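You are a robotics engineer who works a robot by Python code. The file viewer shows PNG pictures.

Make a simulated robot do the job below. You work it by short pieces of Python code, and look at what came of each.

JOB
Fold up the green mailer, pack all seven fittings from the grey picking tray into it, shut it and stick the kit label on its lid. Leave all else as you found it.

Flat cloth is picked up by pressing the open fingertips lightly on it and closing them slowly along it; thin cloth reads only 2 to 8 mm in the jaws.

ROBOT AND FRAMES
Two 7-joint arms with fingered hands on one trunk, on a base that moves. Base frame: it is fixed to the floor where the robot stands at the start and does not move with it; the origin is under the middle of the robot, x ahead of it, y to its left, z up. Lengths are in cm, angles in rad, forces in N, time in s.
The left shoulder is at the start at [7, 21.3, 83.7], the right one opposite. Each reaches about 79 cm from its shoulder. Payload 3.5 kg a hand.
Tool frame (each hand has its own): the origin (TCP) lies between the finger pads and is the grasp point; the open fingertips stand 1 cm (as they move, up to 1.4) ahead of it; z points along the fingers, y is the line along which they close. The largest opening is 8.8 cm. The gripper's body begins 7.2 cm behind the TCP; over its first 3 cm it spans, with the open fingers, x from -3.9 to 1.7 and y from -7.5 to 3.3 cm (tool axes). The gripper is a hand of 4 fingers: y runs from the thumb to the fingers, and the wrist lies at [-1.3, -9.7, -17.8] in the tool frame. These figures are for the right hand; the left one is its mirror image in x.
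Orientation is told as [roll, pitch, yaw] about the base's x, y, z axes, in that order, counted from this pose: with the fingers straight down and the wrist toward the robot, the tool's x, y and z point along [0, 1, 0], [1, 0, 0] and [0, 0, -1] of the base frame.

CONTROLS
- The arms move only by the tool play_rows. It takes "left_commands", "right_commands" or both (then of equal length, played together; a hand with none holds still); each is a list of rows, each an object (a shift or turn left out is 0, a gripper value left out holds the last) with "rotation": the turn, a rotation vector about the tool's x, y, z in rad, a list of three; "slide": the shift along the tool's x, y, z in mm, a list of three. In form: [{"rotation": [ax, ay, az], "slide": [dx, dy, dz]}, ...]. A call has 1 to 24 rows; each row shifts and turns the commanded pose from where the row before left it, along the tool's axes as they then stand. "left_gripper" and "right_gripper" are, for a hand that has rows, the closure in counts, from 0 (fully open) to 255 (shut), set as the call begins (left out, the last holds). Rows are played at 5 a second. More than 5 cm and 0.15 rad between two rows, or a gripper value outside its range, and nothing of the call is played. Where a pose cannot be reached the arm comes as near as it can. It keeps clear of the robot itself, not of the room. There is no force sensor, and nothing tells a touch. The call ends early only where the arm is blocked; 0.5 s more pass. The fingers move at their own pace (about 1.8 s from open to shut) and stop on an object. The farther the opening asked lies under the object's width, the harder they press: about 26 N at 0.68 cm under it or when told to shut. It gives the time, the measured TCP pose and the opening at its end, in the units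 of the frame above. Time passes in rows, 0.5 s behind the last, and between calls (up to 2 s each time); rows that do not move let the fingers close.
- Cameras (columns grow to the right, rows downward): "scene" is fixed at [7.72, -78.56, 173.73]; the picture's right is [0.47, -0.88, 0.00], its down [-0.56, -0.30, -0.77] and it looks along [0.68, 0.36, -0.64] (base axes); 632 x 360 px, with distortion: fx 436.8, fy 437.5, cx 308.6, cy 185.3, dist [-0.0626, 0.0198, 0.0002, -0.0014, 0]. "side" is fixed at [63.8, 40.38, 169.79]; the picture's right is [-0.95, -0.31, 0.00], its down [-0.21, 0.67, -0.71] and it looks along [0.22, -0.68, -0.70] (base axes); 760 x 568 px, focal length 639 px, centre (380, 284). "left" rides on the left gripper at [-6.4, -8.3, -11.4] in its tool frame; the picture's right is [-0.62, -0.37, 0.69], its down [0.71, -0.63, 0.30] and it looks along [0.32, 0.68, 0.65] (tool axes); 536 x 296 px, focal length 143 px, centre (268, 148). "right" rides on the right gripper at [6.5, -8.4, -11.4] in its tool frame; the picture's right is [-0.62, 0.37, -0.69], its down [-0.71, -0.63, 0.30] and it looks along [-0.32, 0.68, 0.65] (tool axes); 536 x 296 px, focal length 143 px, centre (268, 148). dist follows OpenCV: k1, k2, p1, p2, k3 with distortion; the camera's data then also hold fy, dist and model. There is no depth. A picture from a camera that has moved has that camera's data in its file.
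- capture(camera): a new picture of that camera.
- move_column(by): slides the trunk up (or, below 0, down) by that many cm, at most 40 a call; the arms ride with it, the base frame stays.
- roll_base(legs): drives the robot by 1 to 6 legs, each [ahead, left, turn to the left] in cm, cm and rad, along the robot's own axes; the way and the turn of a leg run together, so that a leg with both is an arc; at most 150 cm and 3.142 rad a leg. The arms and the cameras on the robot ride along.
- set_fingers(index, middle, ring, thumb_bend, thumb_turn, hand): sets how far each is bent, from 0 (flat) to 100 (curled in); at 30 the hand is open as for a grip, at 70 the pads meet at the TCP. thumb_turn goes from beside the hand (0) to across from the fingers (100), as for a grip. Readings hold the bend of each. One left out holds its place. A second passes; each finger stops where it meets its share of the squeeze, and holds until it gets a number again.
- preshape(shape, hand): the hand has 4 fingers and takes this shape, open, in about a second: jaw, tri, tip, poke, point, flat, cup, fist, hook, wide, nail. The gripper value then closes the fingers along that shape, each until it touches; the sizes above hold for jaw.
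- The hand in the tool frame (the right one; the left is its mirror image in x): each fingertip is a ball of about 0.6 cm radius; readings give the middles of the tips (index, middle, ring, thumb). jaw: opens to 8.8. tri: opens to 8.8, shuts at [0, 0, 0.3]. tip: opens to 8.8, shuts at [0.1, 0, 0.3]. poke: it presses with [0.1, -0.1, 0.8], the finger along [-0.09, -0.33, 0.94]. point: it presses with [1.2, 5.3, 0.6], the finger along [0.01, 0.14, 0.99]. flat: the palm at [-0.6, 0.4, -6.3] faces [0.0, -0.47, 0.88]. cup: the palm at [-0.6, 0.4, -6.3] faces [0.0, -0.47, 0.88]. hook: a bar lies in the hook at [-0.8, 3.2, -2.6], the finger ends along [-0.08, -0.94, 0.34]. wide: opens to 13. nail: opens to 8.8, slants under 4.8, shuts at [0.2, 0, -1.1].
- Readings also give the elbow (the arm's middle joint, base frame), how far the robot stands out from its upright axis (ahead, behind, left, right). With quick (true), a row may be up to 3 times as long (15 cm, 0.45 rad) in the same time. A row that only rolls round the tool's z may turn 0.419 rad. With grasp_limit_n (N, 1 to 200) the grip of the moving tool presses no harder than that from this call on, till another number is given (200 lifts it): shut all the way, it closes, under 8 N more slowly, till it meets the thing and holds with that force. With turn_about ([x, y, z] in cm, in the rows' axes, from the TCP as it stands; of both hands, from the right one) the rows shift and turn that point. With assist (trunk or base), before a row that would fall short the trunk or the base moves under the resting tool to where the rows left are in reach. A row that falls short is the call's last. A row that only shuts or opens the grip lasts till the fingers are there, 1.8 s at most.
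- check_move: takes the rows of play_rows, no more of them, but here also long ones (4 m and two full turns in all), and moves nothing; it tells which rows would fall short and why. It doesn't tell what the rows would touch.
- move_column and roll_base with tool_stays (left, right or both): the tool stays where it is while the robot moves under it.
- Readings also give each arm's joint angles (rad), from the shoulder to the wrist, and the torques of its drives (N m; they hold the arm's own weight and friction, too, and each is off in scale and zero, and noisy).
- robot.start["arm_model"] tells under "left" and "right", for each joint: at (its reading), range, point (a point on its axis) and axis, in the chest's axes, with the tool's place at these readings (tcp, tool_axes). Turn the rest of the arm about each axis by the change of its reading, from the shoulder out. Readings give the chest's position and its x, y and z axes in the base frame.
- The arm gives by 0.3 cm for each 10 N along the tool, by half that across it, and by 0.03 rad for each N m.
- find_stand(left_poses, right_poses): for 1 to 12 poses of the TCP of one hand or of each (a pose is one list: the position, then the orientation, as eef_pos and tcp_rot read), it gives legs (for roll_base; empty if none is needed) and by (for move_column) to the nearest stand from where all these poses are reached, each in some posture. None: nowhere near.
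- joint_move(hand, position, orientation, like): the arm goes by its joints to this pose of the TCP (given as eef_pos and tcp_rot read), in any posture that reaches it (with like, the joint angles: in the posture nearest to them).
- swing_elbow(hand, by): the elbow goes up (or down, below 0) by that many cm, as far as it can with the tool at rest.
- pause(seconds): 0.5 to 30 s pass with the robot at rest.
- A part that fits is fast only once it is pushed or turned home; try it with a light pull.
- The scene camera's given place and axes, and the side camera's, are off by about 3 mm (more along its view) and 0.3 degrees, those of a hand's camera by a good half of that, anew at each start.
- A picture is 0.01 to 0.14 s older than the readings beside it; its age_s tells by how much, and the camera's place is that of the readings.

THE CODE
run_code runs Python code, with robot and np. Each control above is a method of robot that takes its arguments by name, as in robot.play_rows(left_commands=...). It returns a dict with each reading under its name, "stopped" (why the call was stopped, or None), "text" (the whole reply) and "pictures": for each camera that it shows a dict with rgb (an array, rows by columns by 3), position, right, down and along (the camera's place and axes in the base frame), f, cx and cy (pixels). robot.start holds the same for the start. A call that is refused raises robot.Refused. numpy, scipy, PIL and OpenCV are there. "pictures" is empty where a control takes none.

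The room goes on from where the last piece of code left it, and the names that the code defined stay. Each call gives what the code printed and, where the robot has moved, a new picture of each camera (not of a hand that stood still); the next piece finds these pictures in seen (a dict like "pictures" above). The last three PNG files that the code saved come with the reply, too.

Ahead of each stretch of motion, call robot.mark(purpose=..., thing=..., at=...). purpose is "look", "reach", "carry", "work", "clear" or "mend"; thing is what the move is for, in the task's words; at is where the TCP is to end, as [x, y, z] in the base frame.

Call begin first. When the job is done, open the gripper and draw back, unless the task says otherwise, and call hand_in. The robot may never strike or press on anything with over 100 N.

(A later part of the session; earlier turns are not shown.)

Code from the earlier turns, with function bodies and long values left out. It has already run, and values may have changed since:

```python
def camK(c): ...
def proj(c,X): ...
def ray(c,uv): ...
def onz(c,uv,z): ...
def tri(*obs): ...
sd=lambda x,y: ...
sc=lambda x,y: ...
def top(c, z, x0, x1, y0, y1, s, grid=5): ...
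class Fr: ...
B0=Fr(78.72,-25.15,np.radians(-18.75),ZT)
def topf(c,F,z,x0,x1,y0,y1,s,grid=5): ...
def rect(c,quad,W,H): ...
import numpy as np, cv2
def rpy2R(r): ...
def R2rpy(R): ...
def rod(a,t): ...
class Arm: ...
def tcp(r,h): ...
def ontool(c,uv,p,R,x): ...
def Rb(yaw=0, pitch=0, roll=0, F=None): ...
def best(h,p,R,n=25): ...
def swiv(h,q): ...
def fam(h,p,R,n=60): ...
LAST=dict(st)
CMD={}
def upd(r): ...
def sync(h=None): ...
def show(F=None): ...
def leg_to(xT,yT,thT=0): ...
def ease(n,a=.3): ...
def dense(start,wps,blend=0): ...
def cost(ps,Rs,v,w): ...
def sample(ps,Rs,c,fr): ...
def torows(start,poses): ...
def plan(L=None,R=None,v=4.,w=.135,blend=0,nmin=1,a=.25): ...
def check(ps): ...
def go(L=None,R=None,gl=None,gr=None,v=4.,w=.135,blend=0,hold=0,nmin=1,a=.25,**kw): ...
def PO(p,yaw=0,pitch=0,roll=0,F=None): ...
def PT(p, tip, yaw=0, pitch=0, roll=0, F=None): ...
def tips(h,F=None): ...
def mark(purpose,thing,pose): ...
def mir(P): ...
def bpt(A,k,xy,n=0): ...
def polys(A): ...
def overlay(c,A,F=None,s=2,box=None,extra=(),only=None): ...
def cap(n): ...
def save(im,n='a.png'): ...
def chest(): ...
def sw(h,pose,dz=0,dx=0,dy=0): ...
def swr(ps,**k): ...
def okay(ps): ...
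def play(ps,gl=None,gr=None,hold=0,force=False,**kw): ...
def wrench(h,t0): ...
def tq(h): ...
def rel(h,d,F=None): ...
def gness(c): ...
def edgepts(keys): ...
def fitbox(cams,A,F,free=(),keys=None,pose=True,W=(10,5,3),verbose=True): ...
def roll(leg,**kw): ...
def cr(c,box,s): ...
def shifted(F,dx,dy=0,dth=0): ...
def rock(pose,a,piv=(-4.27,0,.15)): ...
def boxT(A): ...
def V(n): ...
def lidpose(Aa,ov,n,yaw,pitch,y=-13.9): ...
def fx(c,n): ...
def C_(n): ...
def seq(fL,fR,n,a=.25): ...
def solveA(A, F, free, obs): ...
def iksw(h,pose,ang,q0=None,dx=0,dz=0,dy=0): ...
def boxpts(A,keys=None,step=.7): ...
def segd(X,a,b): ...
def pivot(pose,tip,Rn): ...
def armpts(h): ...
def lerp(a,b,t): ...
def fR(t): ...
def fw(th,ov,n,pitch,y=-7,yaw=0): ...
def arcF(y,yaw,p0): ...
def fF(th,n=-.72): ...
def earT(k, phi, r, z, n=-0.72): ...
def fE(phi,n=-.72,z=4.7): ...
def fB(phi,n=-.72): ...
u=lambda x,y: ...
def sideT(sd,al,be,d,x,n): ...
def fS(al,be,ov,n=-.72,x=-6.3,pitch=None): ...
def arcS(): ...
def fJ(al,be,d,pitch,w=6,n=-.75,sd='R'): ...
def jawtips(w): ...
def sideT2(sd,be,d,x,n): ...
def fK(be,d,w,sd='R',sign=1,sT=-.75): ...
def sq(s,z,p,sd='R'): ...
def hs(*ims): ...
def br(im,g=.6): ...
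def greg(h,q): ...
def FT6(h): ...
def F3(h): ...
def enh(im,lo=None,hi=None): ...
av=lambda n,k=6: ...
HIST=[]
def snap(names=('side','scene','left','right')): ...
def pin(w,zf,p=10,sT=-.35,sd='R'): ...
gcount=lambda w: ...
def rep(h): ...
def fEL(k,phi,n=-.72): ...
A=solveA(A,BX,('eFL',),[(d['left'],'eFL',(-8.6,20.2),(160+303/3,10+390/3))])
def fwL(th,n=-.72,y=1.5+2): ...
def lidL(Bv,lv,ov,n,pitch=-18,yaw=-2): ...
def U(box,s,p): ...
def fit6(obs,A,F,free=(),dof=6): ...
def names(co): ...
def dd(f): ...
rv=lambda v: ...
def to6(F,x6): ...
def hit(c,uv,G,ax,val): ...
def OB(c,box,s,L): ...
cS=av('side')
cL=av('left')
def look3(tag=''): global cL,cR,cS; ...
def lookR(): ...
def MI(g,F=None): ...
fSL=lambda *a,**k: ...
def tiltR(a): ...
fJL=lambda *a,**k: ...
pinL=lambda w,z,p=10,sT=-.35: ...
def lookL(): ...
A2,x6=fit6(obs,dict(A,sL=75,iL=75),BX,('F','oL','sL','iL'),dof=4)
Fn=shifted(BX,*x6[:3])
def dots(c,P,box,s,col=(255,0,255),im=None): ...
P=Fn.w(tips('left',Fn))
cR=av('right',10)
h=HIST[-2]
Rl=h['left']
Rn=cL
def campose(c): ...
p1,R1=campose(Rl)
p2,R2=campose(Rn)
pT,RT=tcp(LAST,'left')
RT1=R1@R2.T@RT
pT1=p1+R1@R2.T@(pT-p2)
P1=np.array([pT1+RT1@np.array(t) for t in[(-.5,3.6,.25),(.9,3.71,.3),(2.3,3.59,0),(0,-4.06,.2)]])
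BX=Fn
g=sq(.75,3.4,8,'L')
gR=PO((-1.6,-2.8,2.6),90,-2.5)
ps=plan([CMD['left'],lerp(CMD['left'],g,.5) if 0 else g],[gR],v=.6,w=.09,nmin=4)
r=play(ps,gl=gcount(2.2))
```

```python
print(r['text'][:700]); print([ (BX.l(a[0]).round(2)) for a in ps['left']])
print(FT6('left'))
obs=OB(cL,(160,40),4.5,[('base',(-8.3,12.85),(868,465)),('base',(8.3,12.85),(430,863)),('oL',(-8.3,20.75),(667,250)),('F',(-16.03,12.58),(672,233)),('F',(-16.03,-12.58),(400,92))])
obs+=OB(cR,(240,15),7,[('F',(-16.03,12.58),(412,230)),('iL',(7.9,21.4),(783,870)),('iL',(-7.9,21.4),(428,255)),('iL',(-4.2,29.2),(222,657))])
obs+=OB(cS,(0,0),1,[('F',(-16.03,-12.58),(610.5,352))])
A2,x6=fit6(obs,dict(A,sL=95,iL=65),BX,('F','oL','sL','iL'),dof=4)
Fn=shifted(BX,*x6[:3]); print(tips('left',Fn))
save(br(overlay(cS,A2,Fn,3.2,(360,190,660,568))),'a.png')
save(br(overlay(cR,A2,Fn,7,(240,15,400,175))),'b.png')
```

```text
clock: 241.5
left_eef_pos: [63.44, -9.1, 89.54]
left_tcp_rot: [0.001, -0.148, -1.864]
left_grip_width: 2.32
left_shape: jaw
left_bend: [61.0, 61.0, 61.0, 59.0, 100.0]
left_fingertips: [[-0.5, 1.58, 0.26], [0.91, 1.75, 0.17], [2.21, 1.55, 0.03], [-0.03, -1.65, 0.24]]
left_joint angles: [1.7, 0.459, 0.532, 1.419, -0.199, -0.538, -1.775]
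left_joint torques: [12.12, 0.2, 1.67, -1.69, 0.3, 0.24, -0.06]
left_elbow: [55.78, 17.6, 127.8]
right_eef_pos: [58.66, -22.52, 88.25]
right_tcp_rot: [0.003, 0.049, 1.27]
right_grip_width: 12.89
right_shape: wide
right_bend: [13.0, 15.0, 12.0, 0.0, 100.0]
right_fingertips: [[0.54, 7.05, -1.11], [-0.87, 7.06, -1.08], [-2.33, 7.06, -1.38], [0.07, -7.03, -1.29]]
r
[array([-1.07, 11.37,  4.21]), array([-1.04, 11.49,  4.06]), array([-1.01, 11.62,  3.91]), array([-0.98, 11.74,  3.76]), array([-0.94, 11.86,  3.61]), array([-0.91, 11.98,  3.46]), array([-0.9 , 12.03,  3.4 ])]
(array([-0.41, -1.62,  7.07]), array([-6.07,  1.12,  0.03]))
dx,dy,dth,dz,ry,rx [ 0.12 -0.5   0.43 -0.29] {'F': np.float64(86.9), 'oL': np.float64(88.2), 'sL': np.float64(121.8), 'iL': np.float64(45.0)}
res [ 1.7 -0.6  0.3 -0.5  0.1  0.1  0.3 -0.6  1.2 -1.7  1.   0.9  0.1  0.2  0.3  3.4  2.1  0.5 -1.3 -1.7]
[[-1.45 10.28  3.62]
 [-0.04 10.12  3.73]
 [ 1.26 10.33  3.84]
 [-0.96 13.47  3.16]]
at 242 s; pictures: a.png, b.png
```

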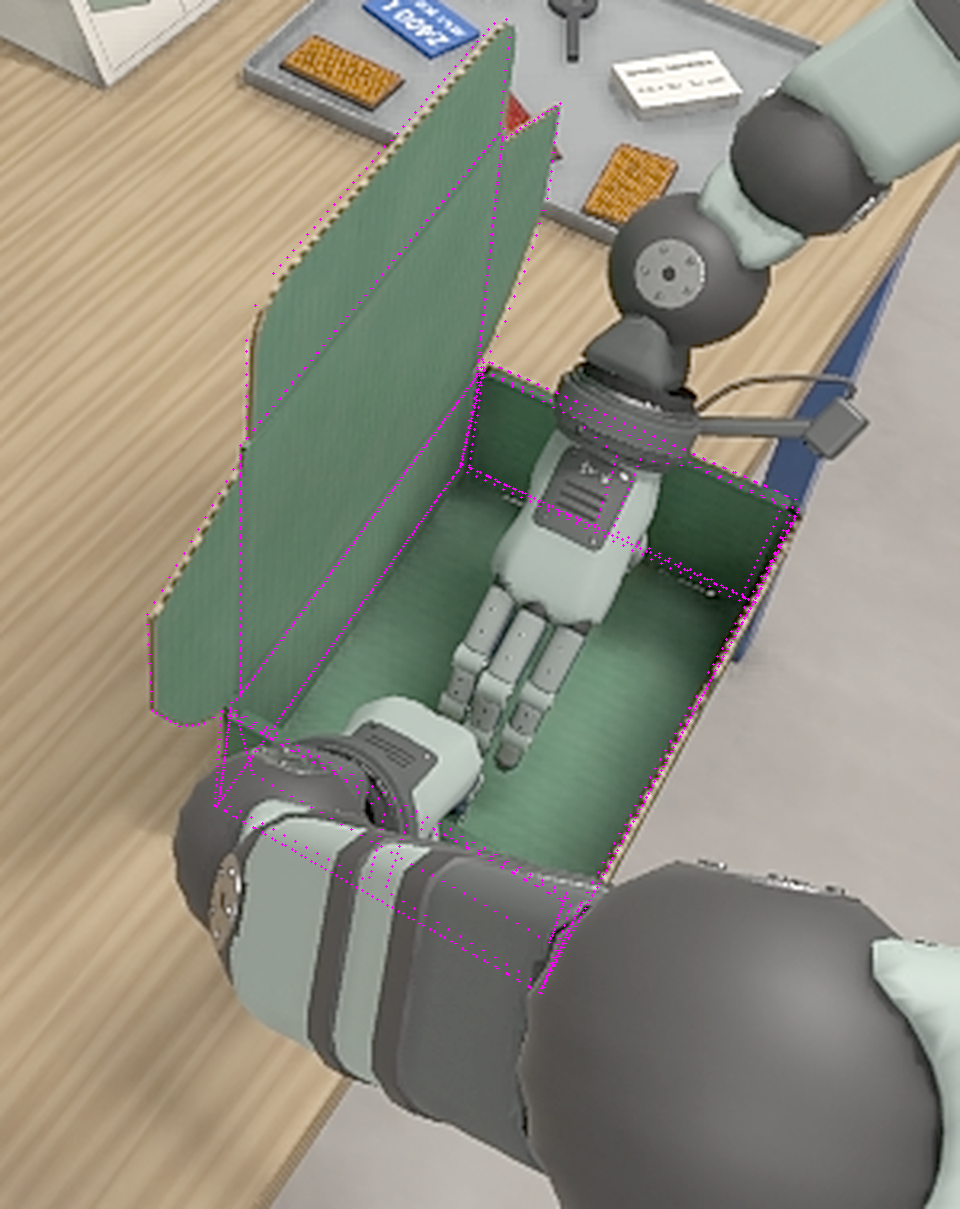

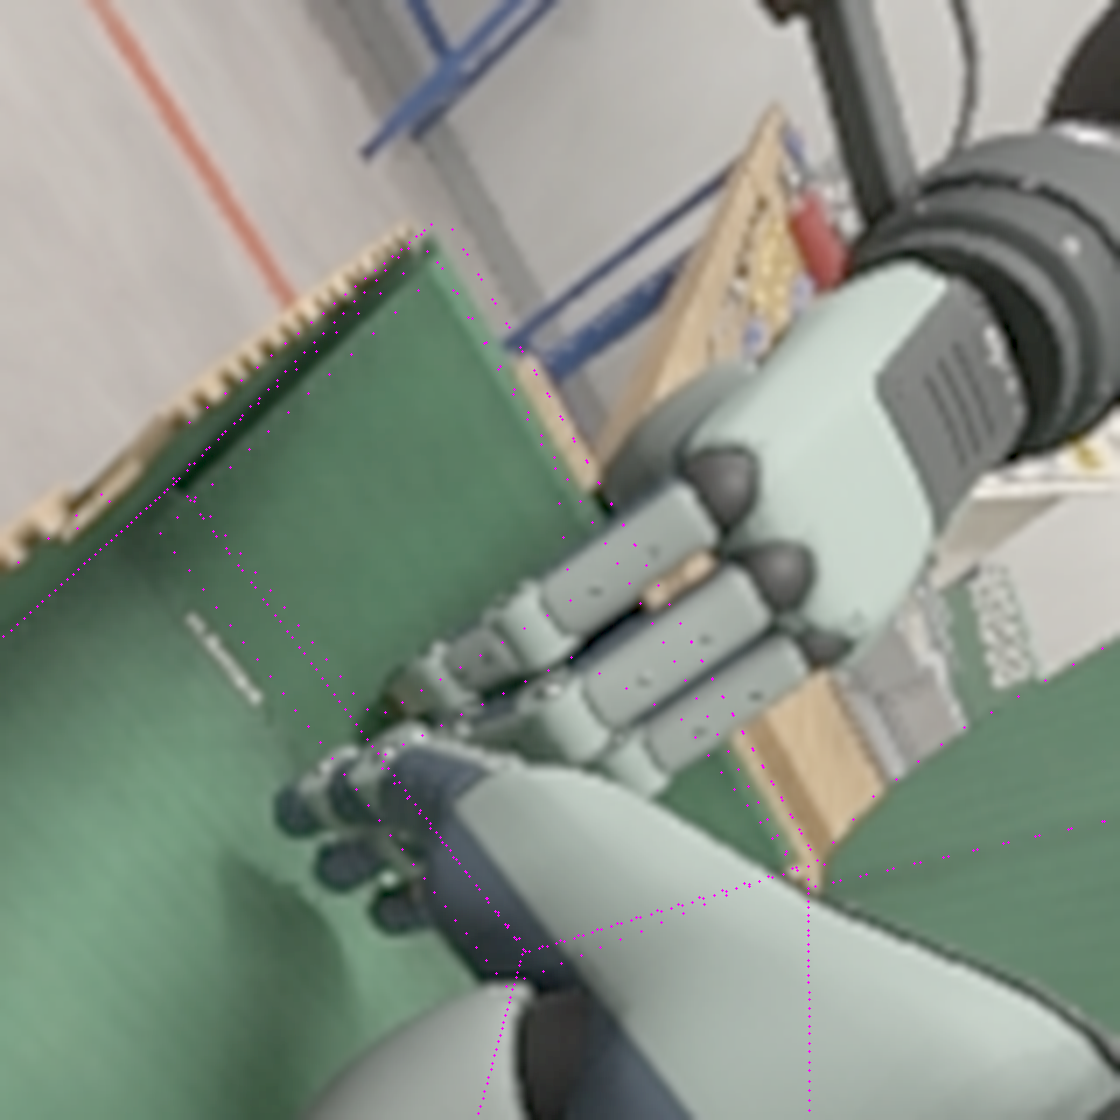

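```python
BX=Fn
p_=BX.l(tcp(LAST,'left')[0]); c_=BX.l(CMD['left'][0]); CMD['left']=(BX.w([c_[0],p_[1]+.05,c_[2]]),CMD['left'][1]); print(p_,c_)
g=sq(.4,3.0,7,'L')
mark('work','green mailer: left inner wall',g)
r=go(L=[g],gl=gcount(1.3),v=.3,nmin=3,hold=1)
lookL(); show(BX)
```

```text
[-0.94 11.88  3.64] [-0.93 12.54  3.4 ]
w 1.94 finger s,z 2.39 3.7 thumb -0.57 3.35 F [-1.22 -4.2  12.75] tool y [1.46, 1.62, 1.55, -1.36]
[62.0, 62.0, 62.0, 61.0, 100.0] [[-0.37, 1.46, 0.32], [0.95, 1.62, 0.18], [2.21, 1.55, 0.03], [0.11, -1.36, 0.1]] [-0.91 12.01  3.64] [-0.38  0.07  0.08]
l [-0.91 12.01  3.64] rpy [  0.6  -8.  -89.8] w 1.94  err [-0.01 -0.37  0.64] [-1.  -0.6  0.3] q [ 1.71  0.46  0.53  1.42 -0.2  -0.53 -1.78]
r [-1.74 -2.46  2.47] rpy [ 0.2  2.7 89.3] w 12.89  err [ 0.   -0.17 -0.13] [-0.2  0.2 -0.3] q [ 1.75  0.17  0.47  1.4  -0.11 -0.43 -1.61]
 base [-69.78  -0.34] 0.9 chest 41.0 stopped None t 242.5
at 243 s; pictures: scene, left, side, a.png, b.png
```

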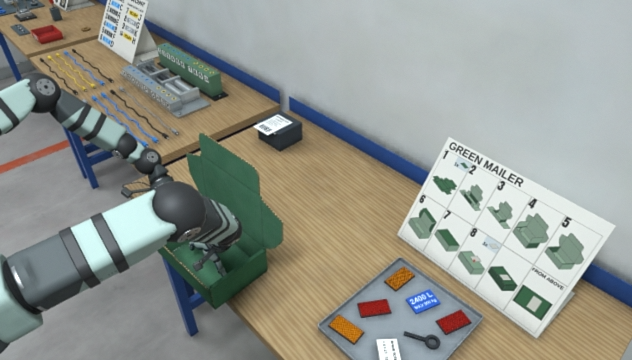

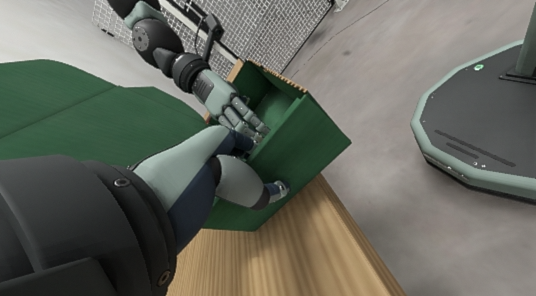

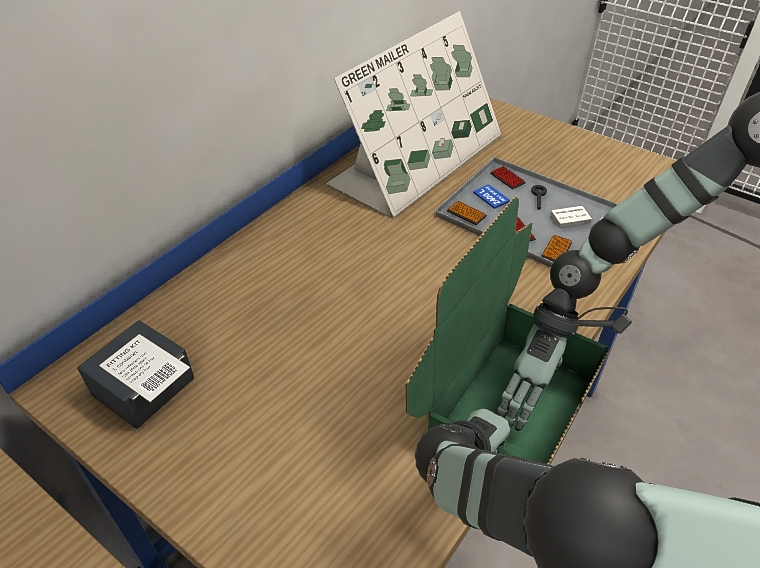

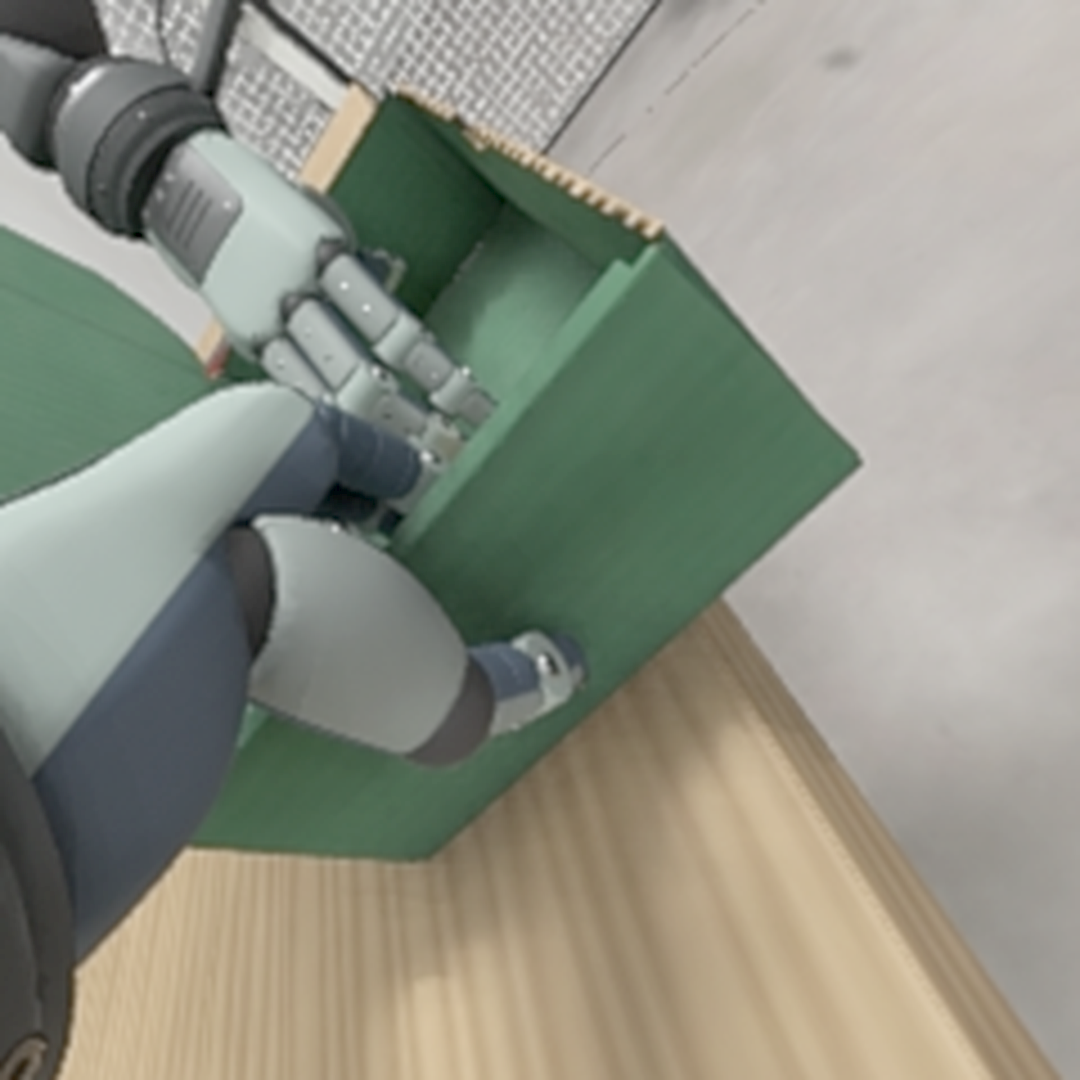

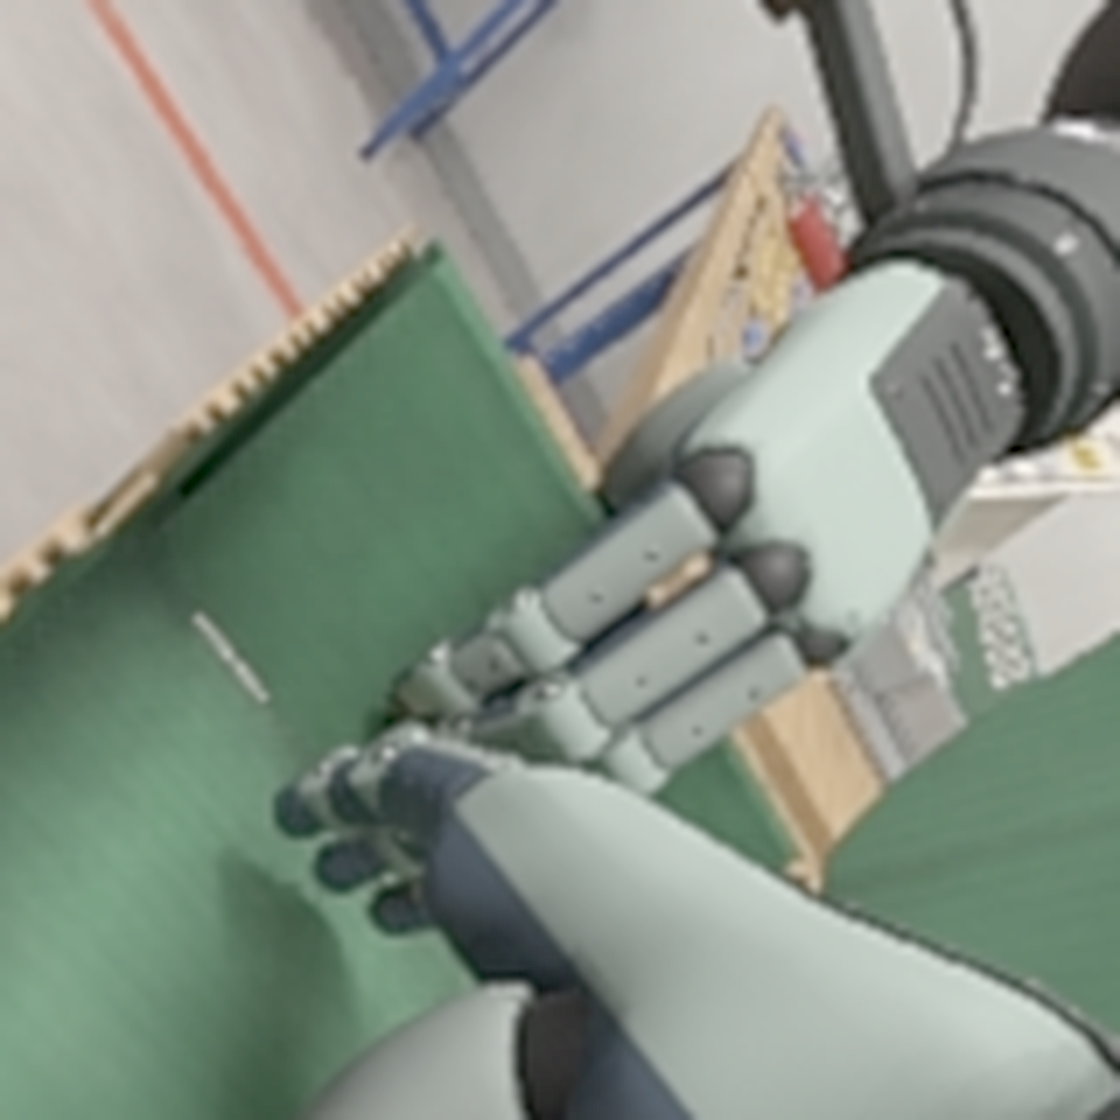

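```python
g=sq(.45,3.85,8,'L')
r=go(L=[g],gl=255,v=.4,nmin=2,hold=2)
lookL(); show(BX)
```

```text
w 1.87 finger s,z 1.5 3.94 thumb -1.43 3.47 F [ 0.23 -0.8  -1.08] tool y [1.39, 1.46, 1.47, -1.51]
[63.0, 63.0, 63.0, 61.0, 100.0] [[-0.25, 1.39, 0.37], [0.86, 1.46, 0.16], [2.29, 1.47, 0.03], [0.08, -1.51, 0.22]] [-0.91 12.74  3.9 ] [-0.29 -0.24  1.  ]
l [-0.91 12.74  3.9 ] rpy [ -0.2  -8.1 -89.7] w 1.87  err [-0.01  0.41  0.05] [-0.1  0.2  0.3] q [ 1.72  0.47  0.52  1.44 -0.2  -0.54 -1.77]
r [-1.73 -2.34  2.42] rpy [ 0.2  2.8 89.3] w 12.89  err [ 0.01 -0.05 -0.18] [-0.3  0.2 -0.3] q [ 1.75  0.18  0.47  1.4  -0.11 -0.42 -1.61]
 base [-69.78  -0.33] 0.9 chest 40.9 stopped None t 244.2
at 244 s; pictures: scene, left, side, a.png, b.png
```

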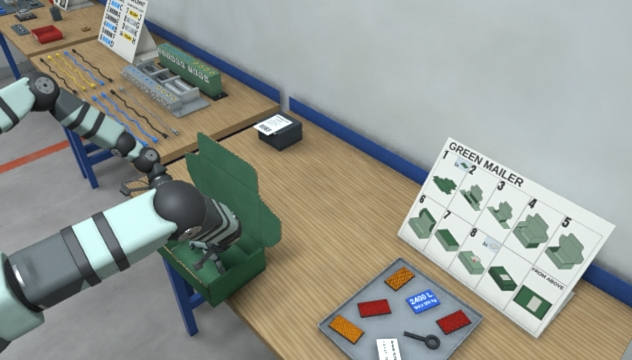

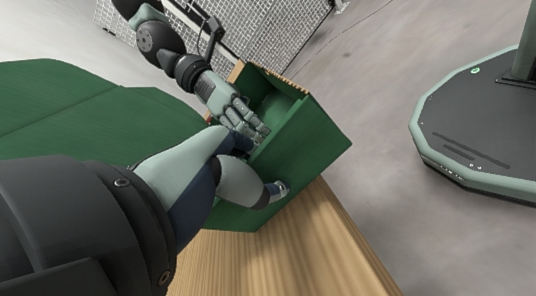

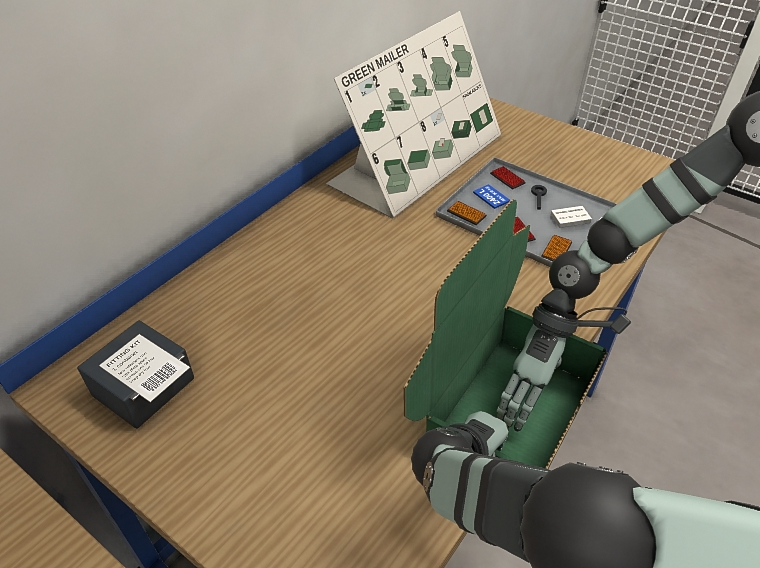

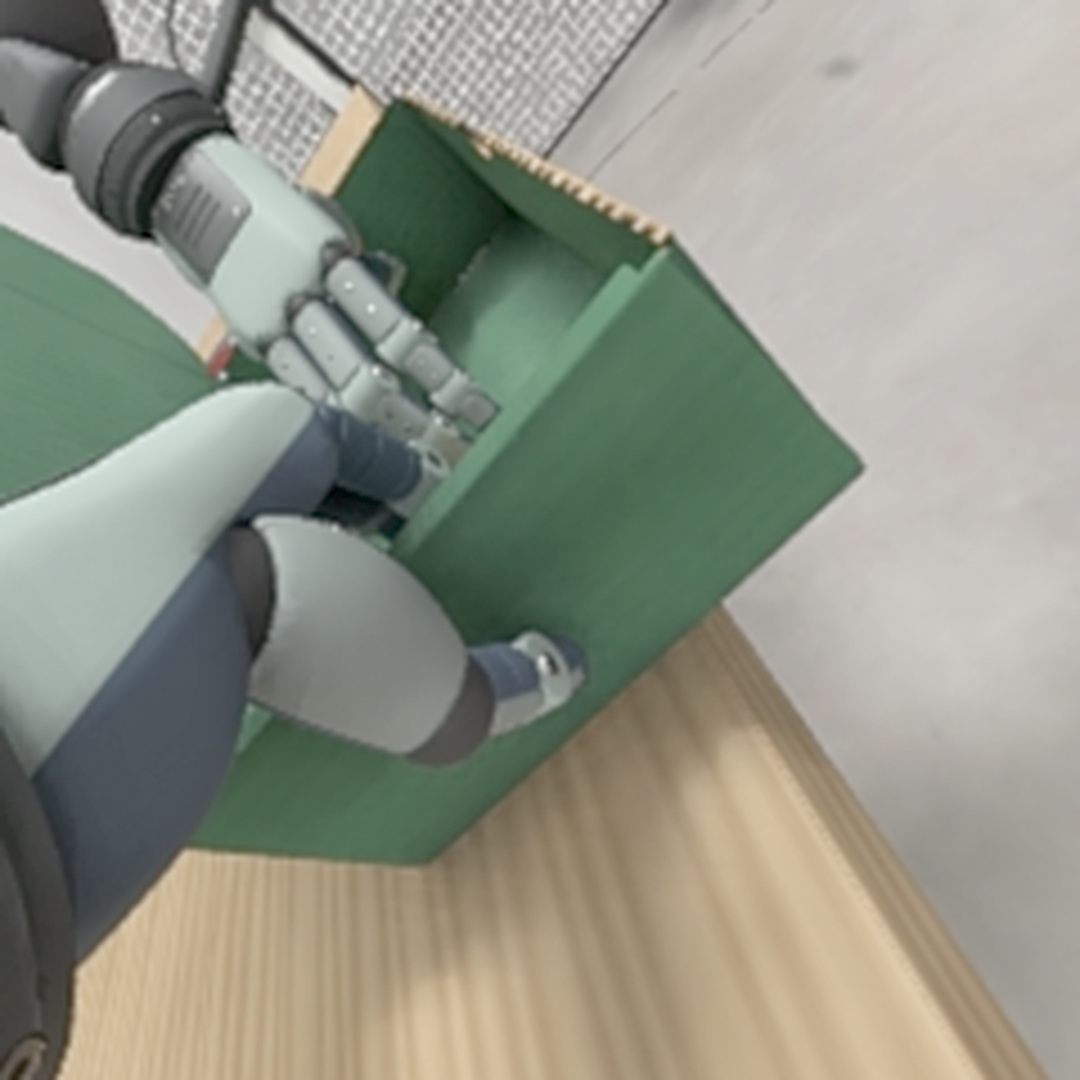

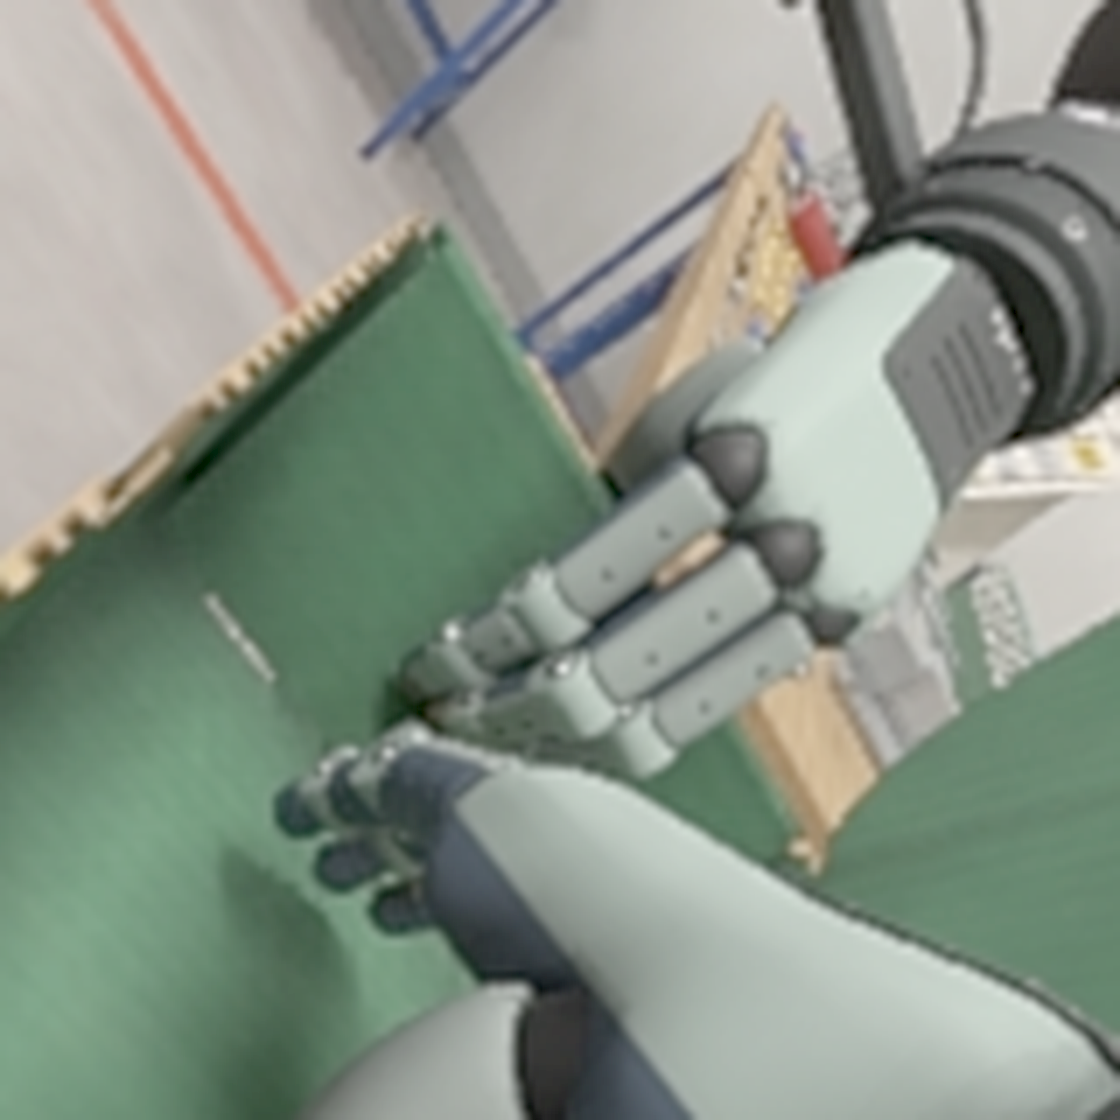

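```python
sync('left'); BX=shifted(BX,0,.78,0); print(tips('left',BX))
g=sq(1.1,2.2,-9,'L')
mark('mend','green mailer: left inner wall',g)
r=go(L=[g],gl=gcount(3.1),v=.6,w=.08,nmin=4)
rep('left'); print(LAST['left_fingertips'])
look3(); save(br(cr(cR,(240,15,400,175),7)),'b.png'); save(br(cr(cL,(160,40,400,280),4.5)),'a.png')
```

```text
[[-1.15 10.53  3.73]
 [-0.04 10.5   3.94]
 [ 1.39 10.52  4.07]
 [-0.83 13.43  3.47]]
w 3.43 finger s,z 3.55 1.77 thumb -0.93 2.52 F [0.27 1.36 4.55] tool y [2.41, 2.38, 2.11, -2.17]
[[-0.48, 2.41, 0.3], [0.93, 2.38, 0.27], [2.39, 2.11, 0.0], [0.03, -2.17, 0.21]]
at 246 s; pictures: scene, left, side, b.png, a.png
```

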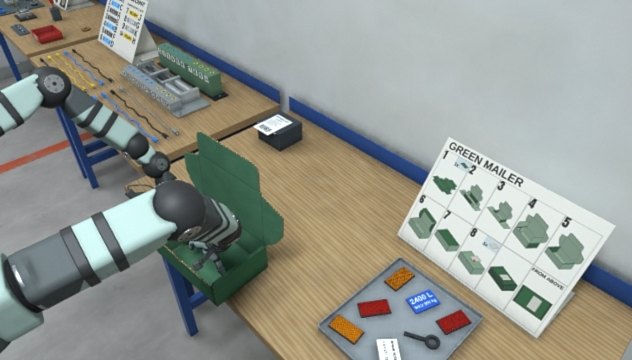

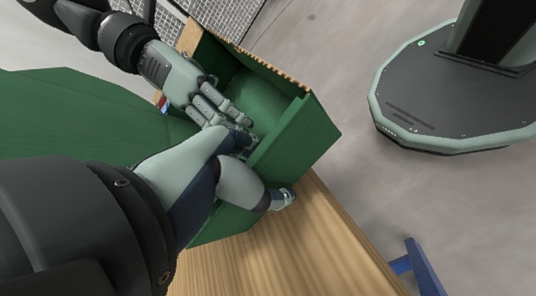

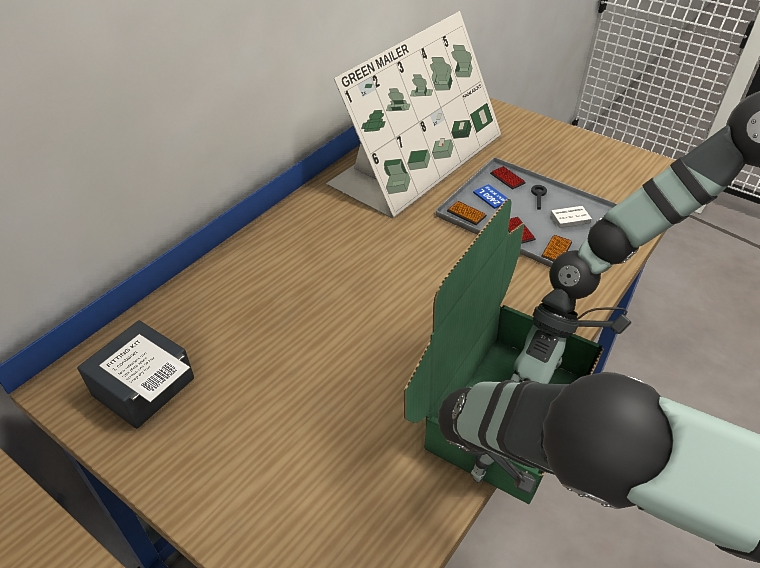

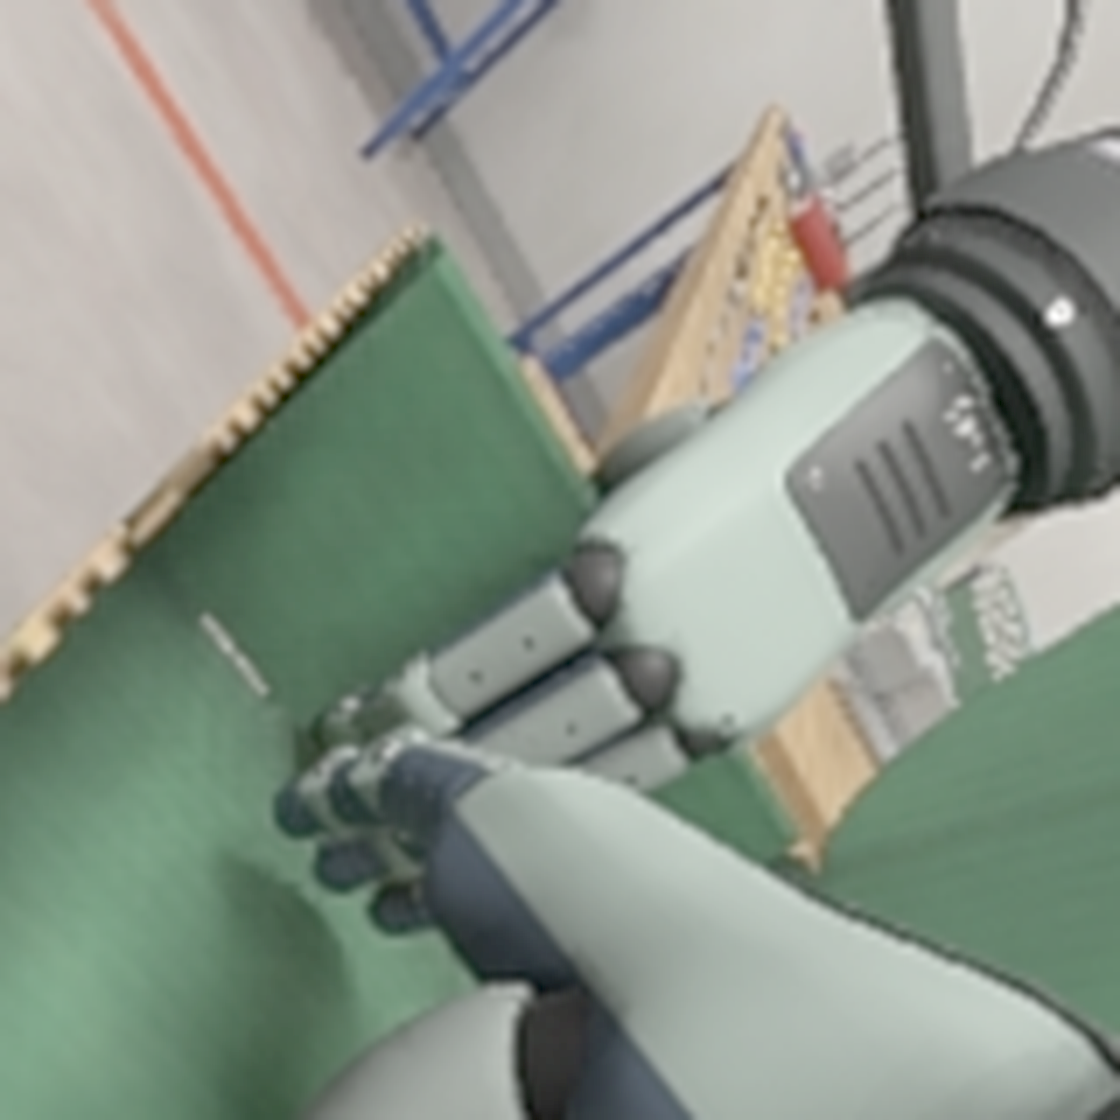

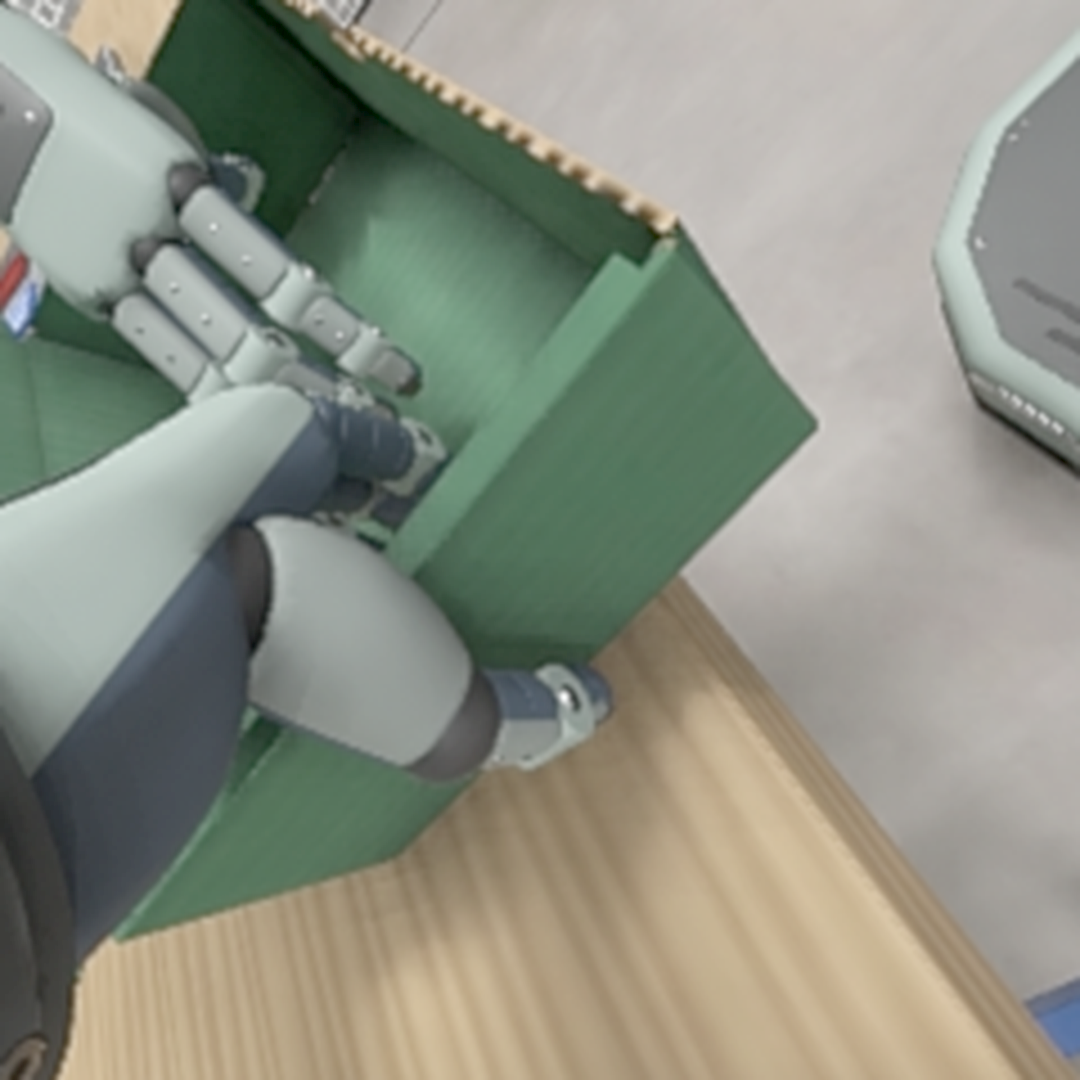

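```python
g=sq(.55,2.5,-7,'L')
r=go(L=[g],gl=255,v=.3,nmin=3,hold=3)
lookL(); show(BX)
```

```text
w 2.7 finger s,z 2.51 2.12 thumb -1.1 2.67 F [-0.1  -0.32  1.03] tool y [1.96, 1.99, 1.76, -1.66]
[57.0, 57.0, 59.0, 60.0, 100.0] [[-0.49, 1.96, 0.32], [0.87, 1.99, 0.28], [2.3, 1.76, 0.04], [0.13, -1.66, 0.16]] [-0.93 12.22  2.63] [-0.46  0.3  -0.26]
l [-0.93 12.22  2.63] rpy [  0.3   6.9 -90.3] w 2.7  err [-0.03 -0.01  0.13] [-0.1 -0.3 -0.3] q [ 1.8   0.3   0.45  1.47 -0.02 -0.43 -1.71]
r [-1.74 -3.12  2.41] rpy [ 0.2  2.8 89.3] w 12.89  err [ 0.   -0.06 -0.19] [-0.3  0.2 -0.3] q [ 1.75  0.18  0.47  1.4  -0.11 -0.42 -1.61]
 base [-69.79  -0.33] 0.9 chest 40.9 stopped None t 247.4
at 249 s; pictures: scene, left, side, a.png, b.png
```

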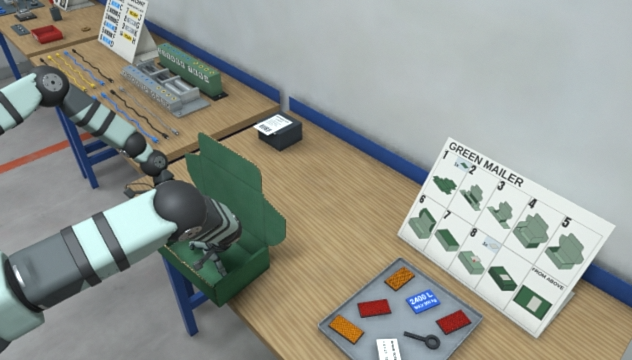

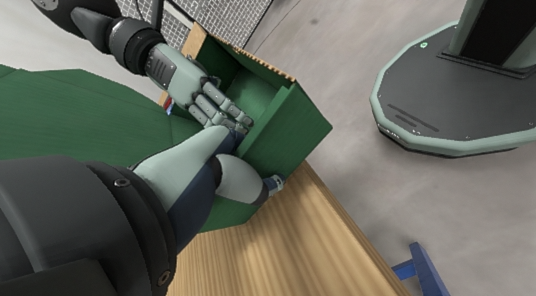

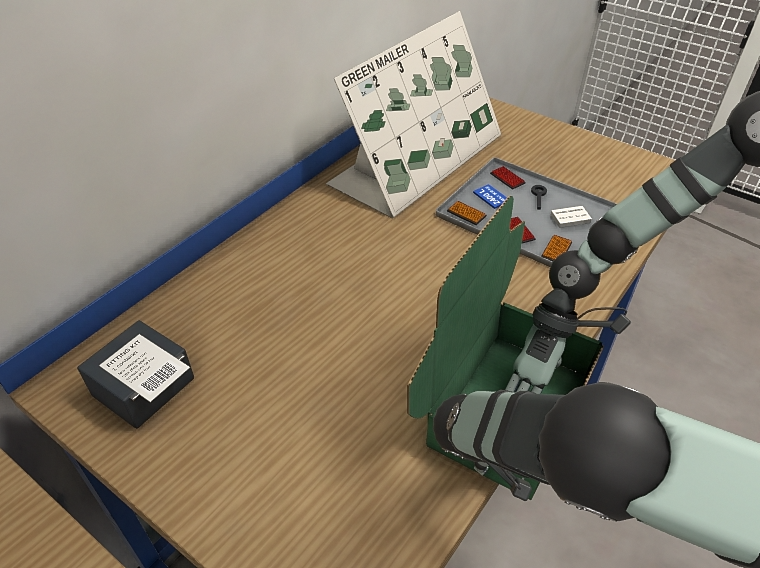

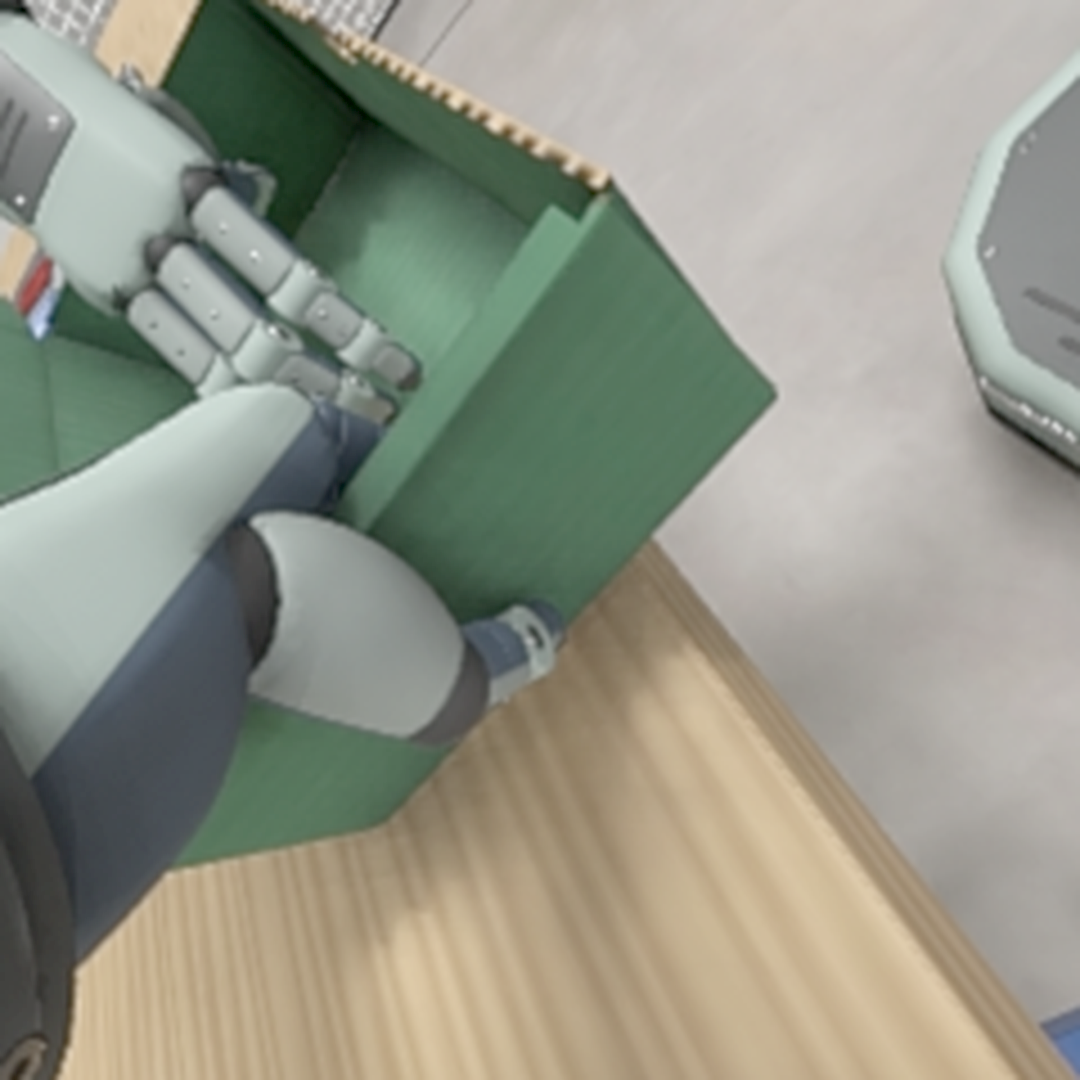

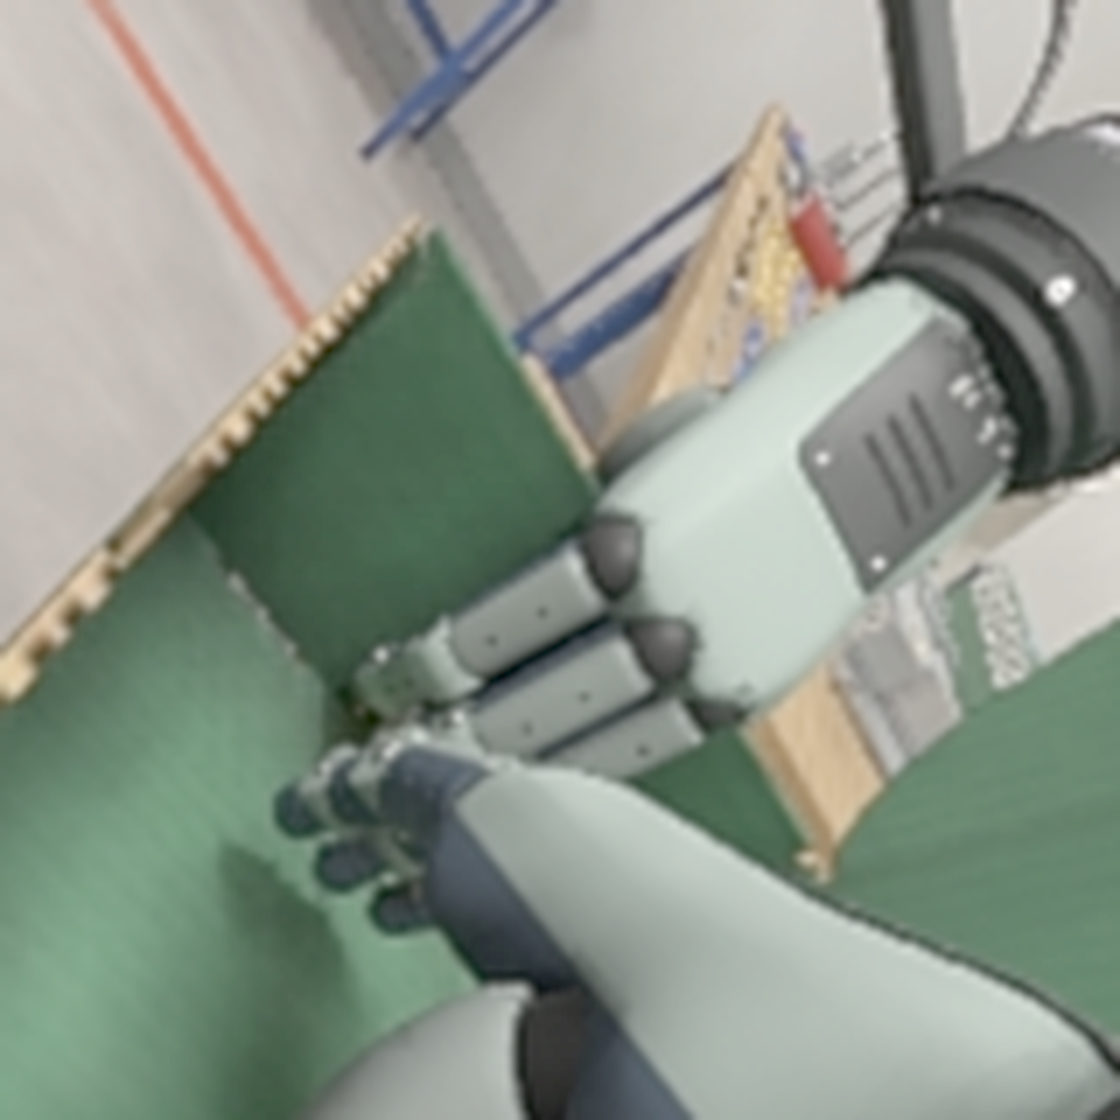

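```python
upd(robot.capture(camera='right')); rep('left'); print(LAST['left_bend'],LAST['left_fingertips']); show(BX)
cR=av('right',10); cL=av('left'); cS=av('side')
save(enh(cr(cR,(250,35,330,125),12)),'a.png')
obs=OB(cL,(160,40),4.5,[('base',(-8.3,12.85),(777,395)),('base',(8.3,12.85),(385,825)),('oL',(-8.3,20.75),(605,200)),('F',(-16.03,12.58),(610,180))])
obs+=OB(cR,(240,15),7,[('F',(-16.03,12.58),(420,217)),('iL',(7.9,21.4),(797,855)),('iL',(-7.9,21.4),(432,235))])
obs+=OB(cS,(0,0),1,[('F',(-16.03,-12.58),(602,344)),('oR',(8.3,-20.75),(503,302))])
A2,x6=fit6(obs,dict(A,sL=90,iL=90),BX,('F','oL'),dof=4)
Fn=shifted(BX,*x6[:3]); print(tips('left',Fn),B0.l(Fn.w([0,0,0])),np.degrees(Fn.th-B0.th))
save(br(overlay(cS,A2,Fn,3.2,(360,190,660,568))),'b.png')
```

```text
w 2.7 finger s,z 2.51 2.12 thumb -1.1 2.67 F [-0.1  -0.32  1.03] tool y [1.96, 1.99, 1.76, -1.66]
[57.0, 57.0, 59.0, 60.0, 100.0] [[-0.49, 1.96, 0.32], [0.87, 1.99, 0.28], [2.3, 1.76, 0.04], [0.13, -1.66, 0.16]]
l [-0.93 12.22  2.63] rpy [  0.3   6.9 -90.3] w 2.7  err [-0.03 -0.01  0.13] [-0.1 -0.3 -0.3] q [ 1.8   0.3   0.45  1.47 -0.02 -0.43 -1.71]
r [-1.74 -3.12  2.41] rpy [ 0.2  2.8 89.3] w 12.89  err [ 0.   -0.06 -0.19] [-0.3  0.2 -0.3] q [ 1.75  0.18  0.47  1.4  -0.11 -0.42 -1.61]
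 base [-69.79  -0.33] 0.9 chest 40.9 stopped None t 247.4
dx,dy,dth,dz,ry,rx [ 0.64 -0.63  2.98  0.02] {'F': np.float64(87.1), 'oL': np.float64(89.3)}
res [ 1.  -1.3  0.2 -1.2  0.3 -0.1  0.6 -0.2  0.8  1.8  2.1  0.5  2.5  4.   0.1  0.2 -0.9 -0.7]
[[-1.49 11.03  2.07]
 [-0.14 10.92  2.12]
 [ 1.3  11.04  2.39]
 [-0.67 14.57  2.67]] [-17.59  -1.37   0.  ] 5.236477175907506
at 249 s; pictures: a.png, b.png
```

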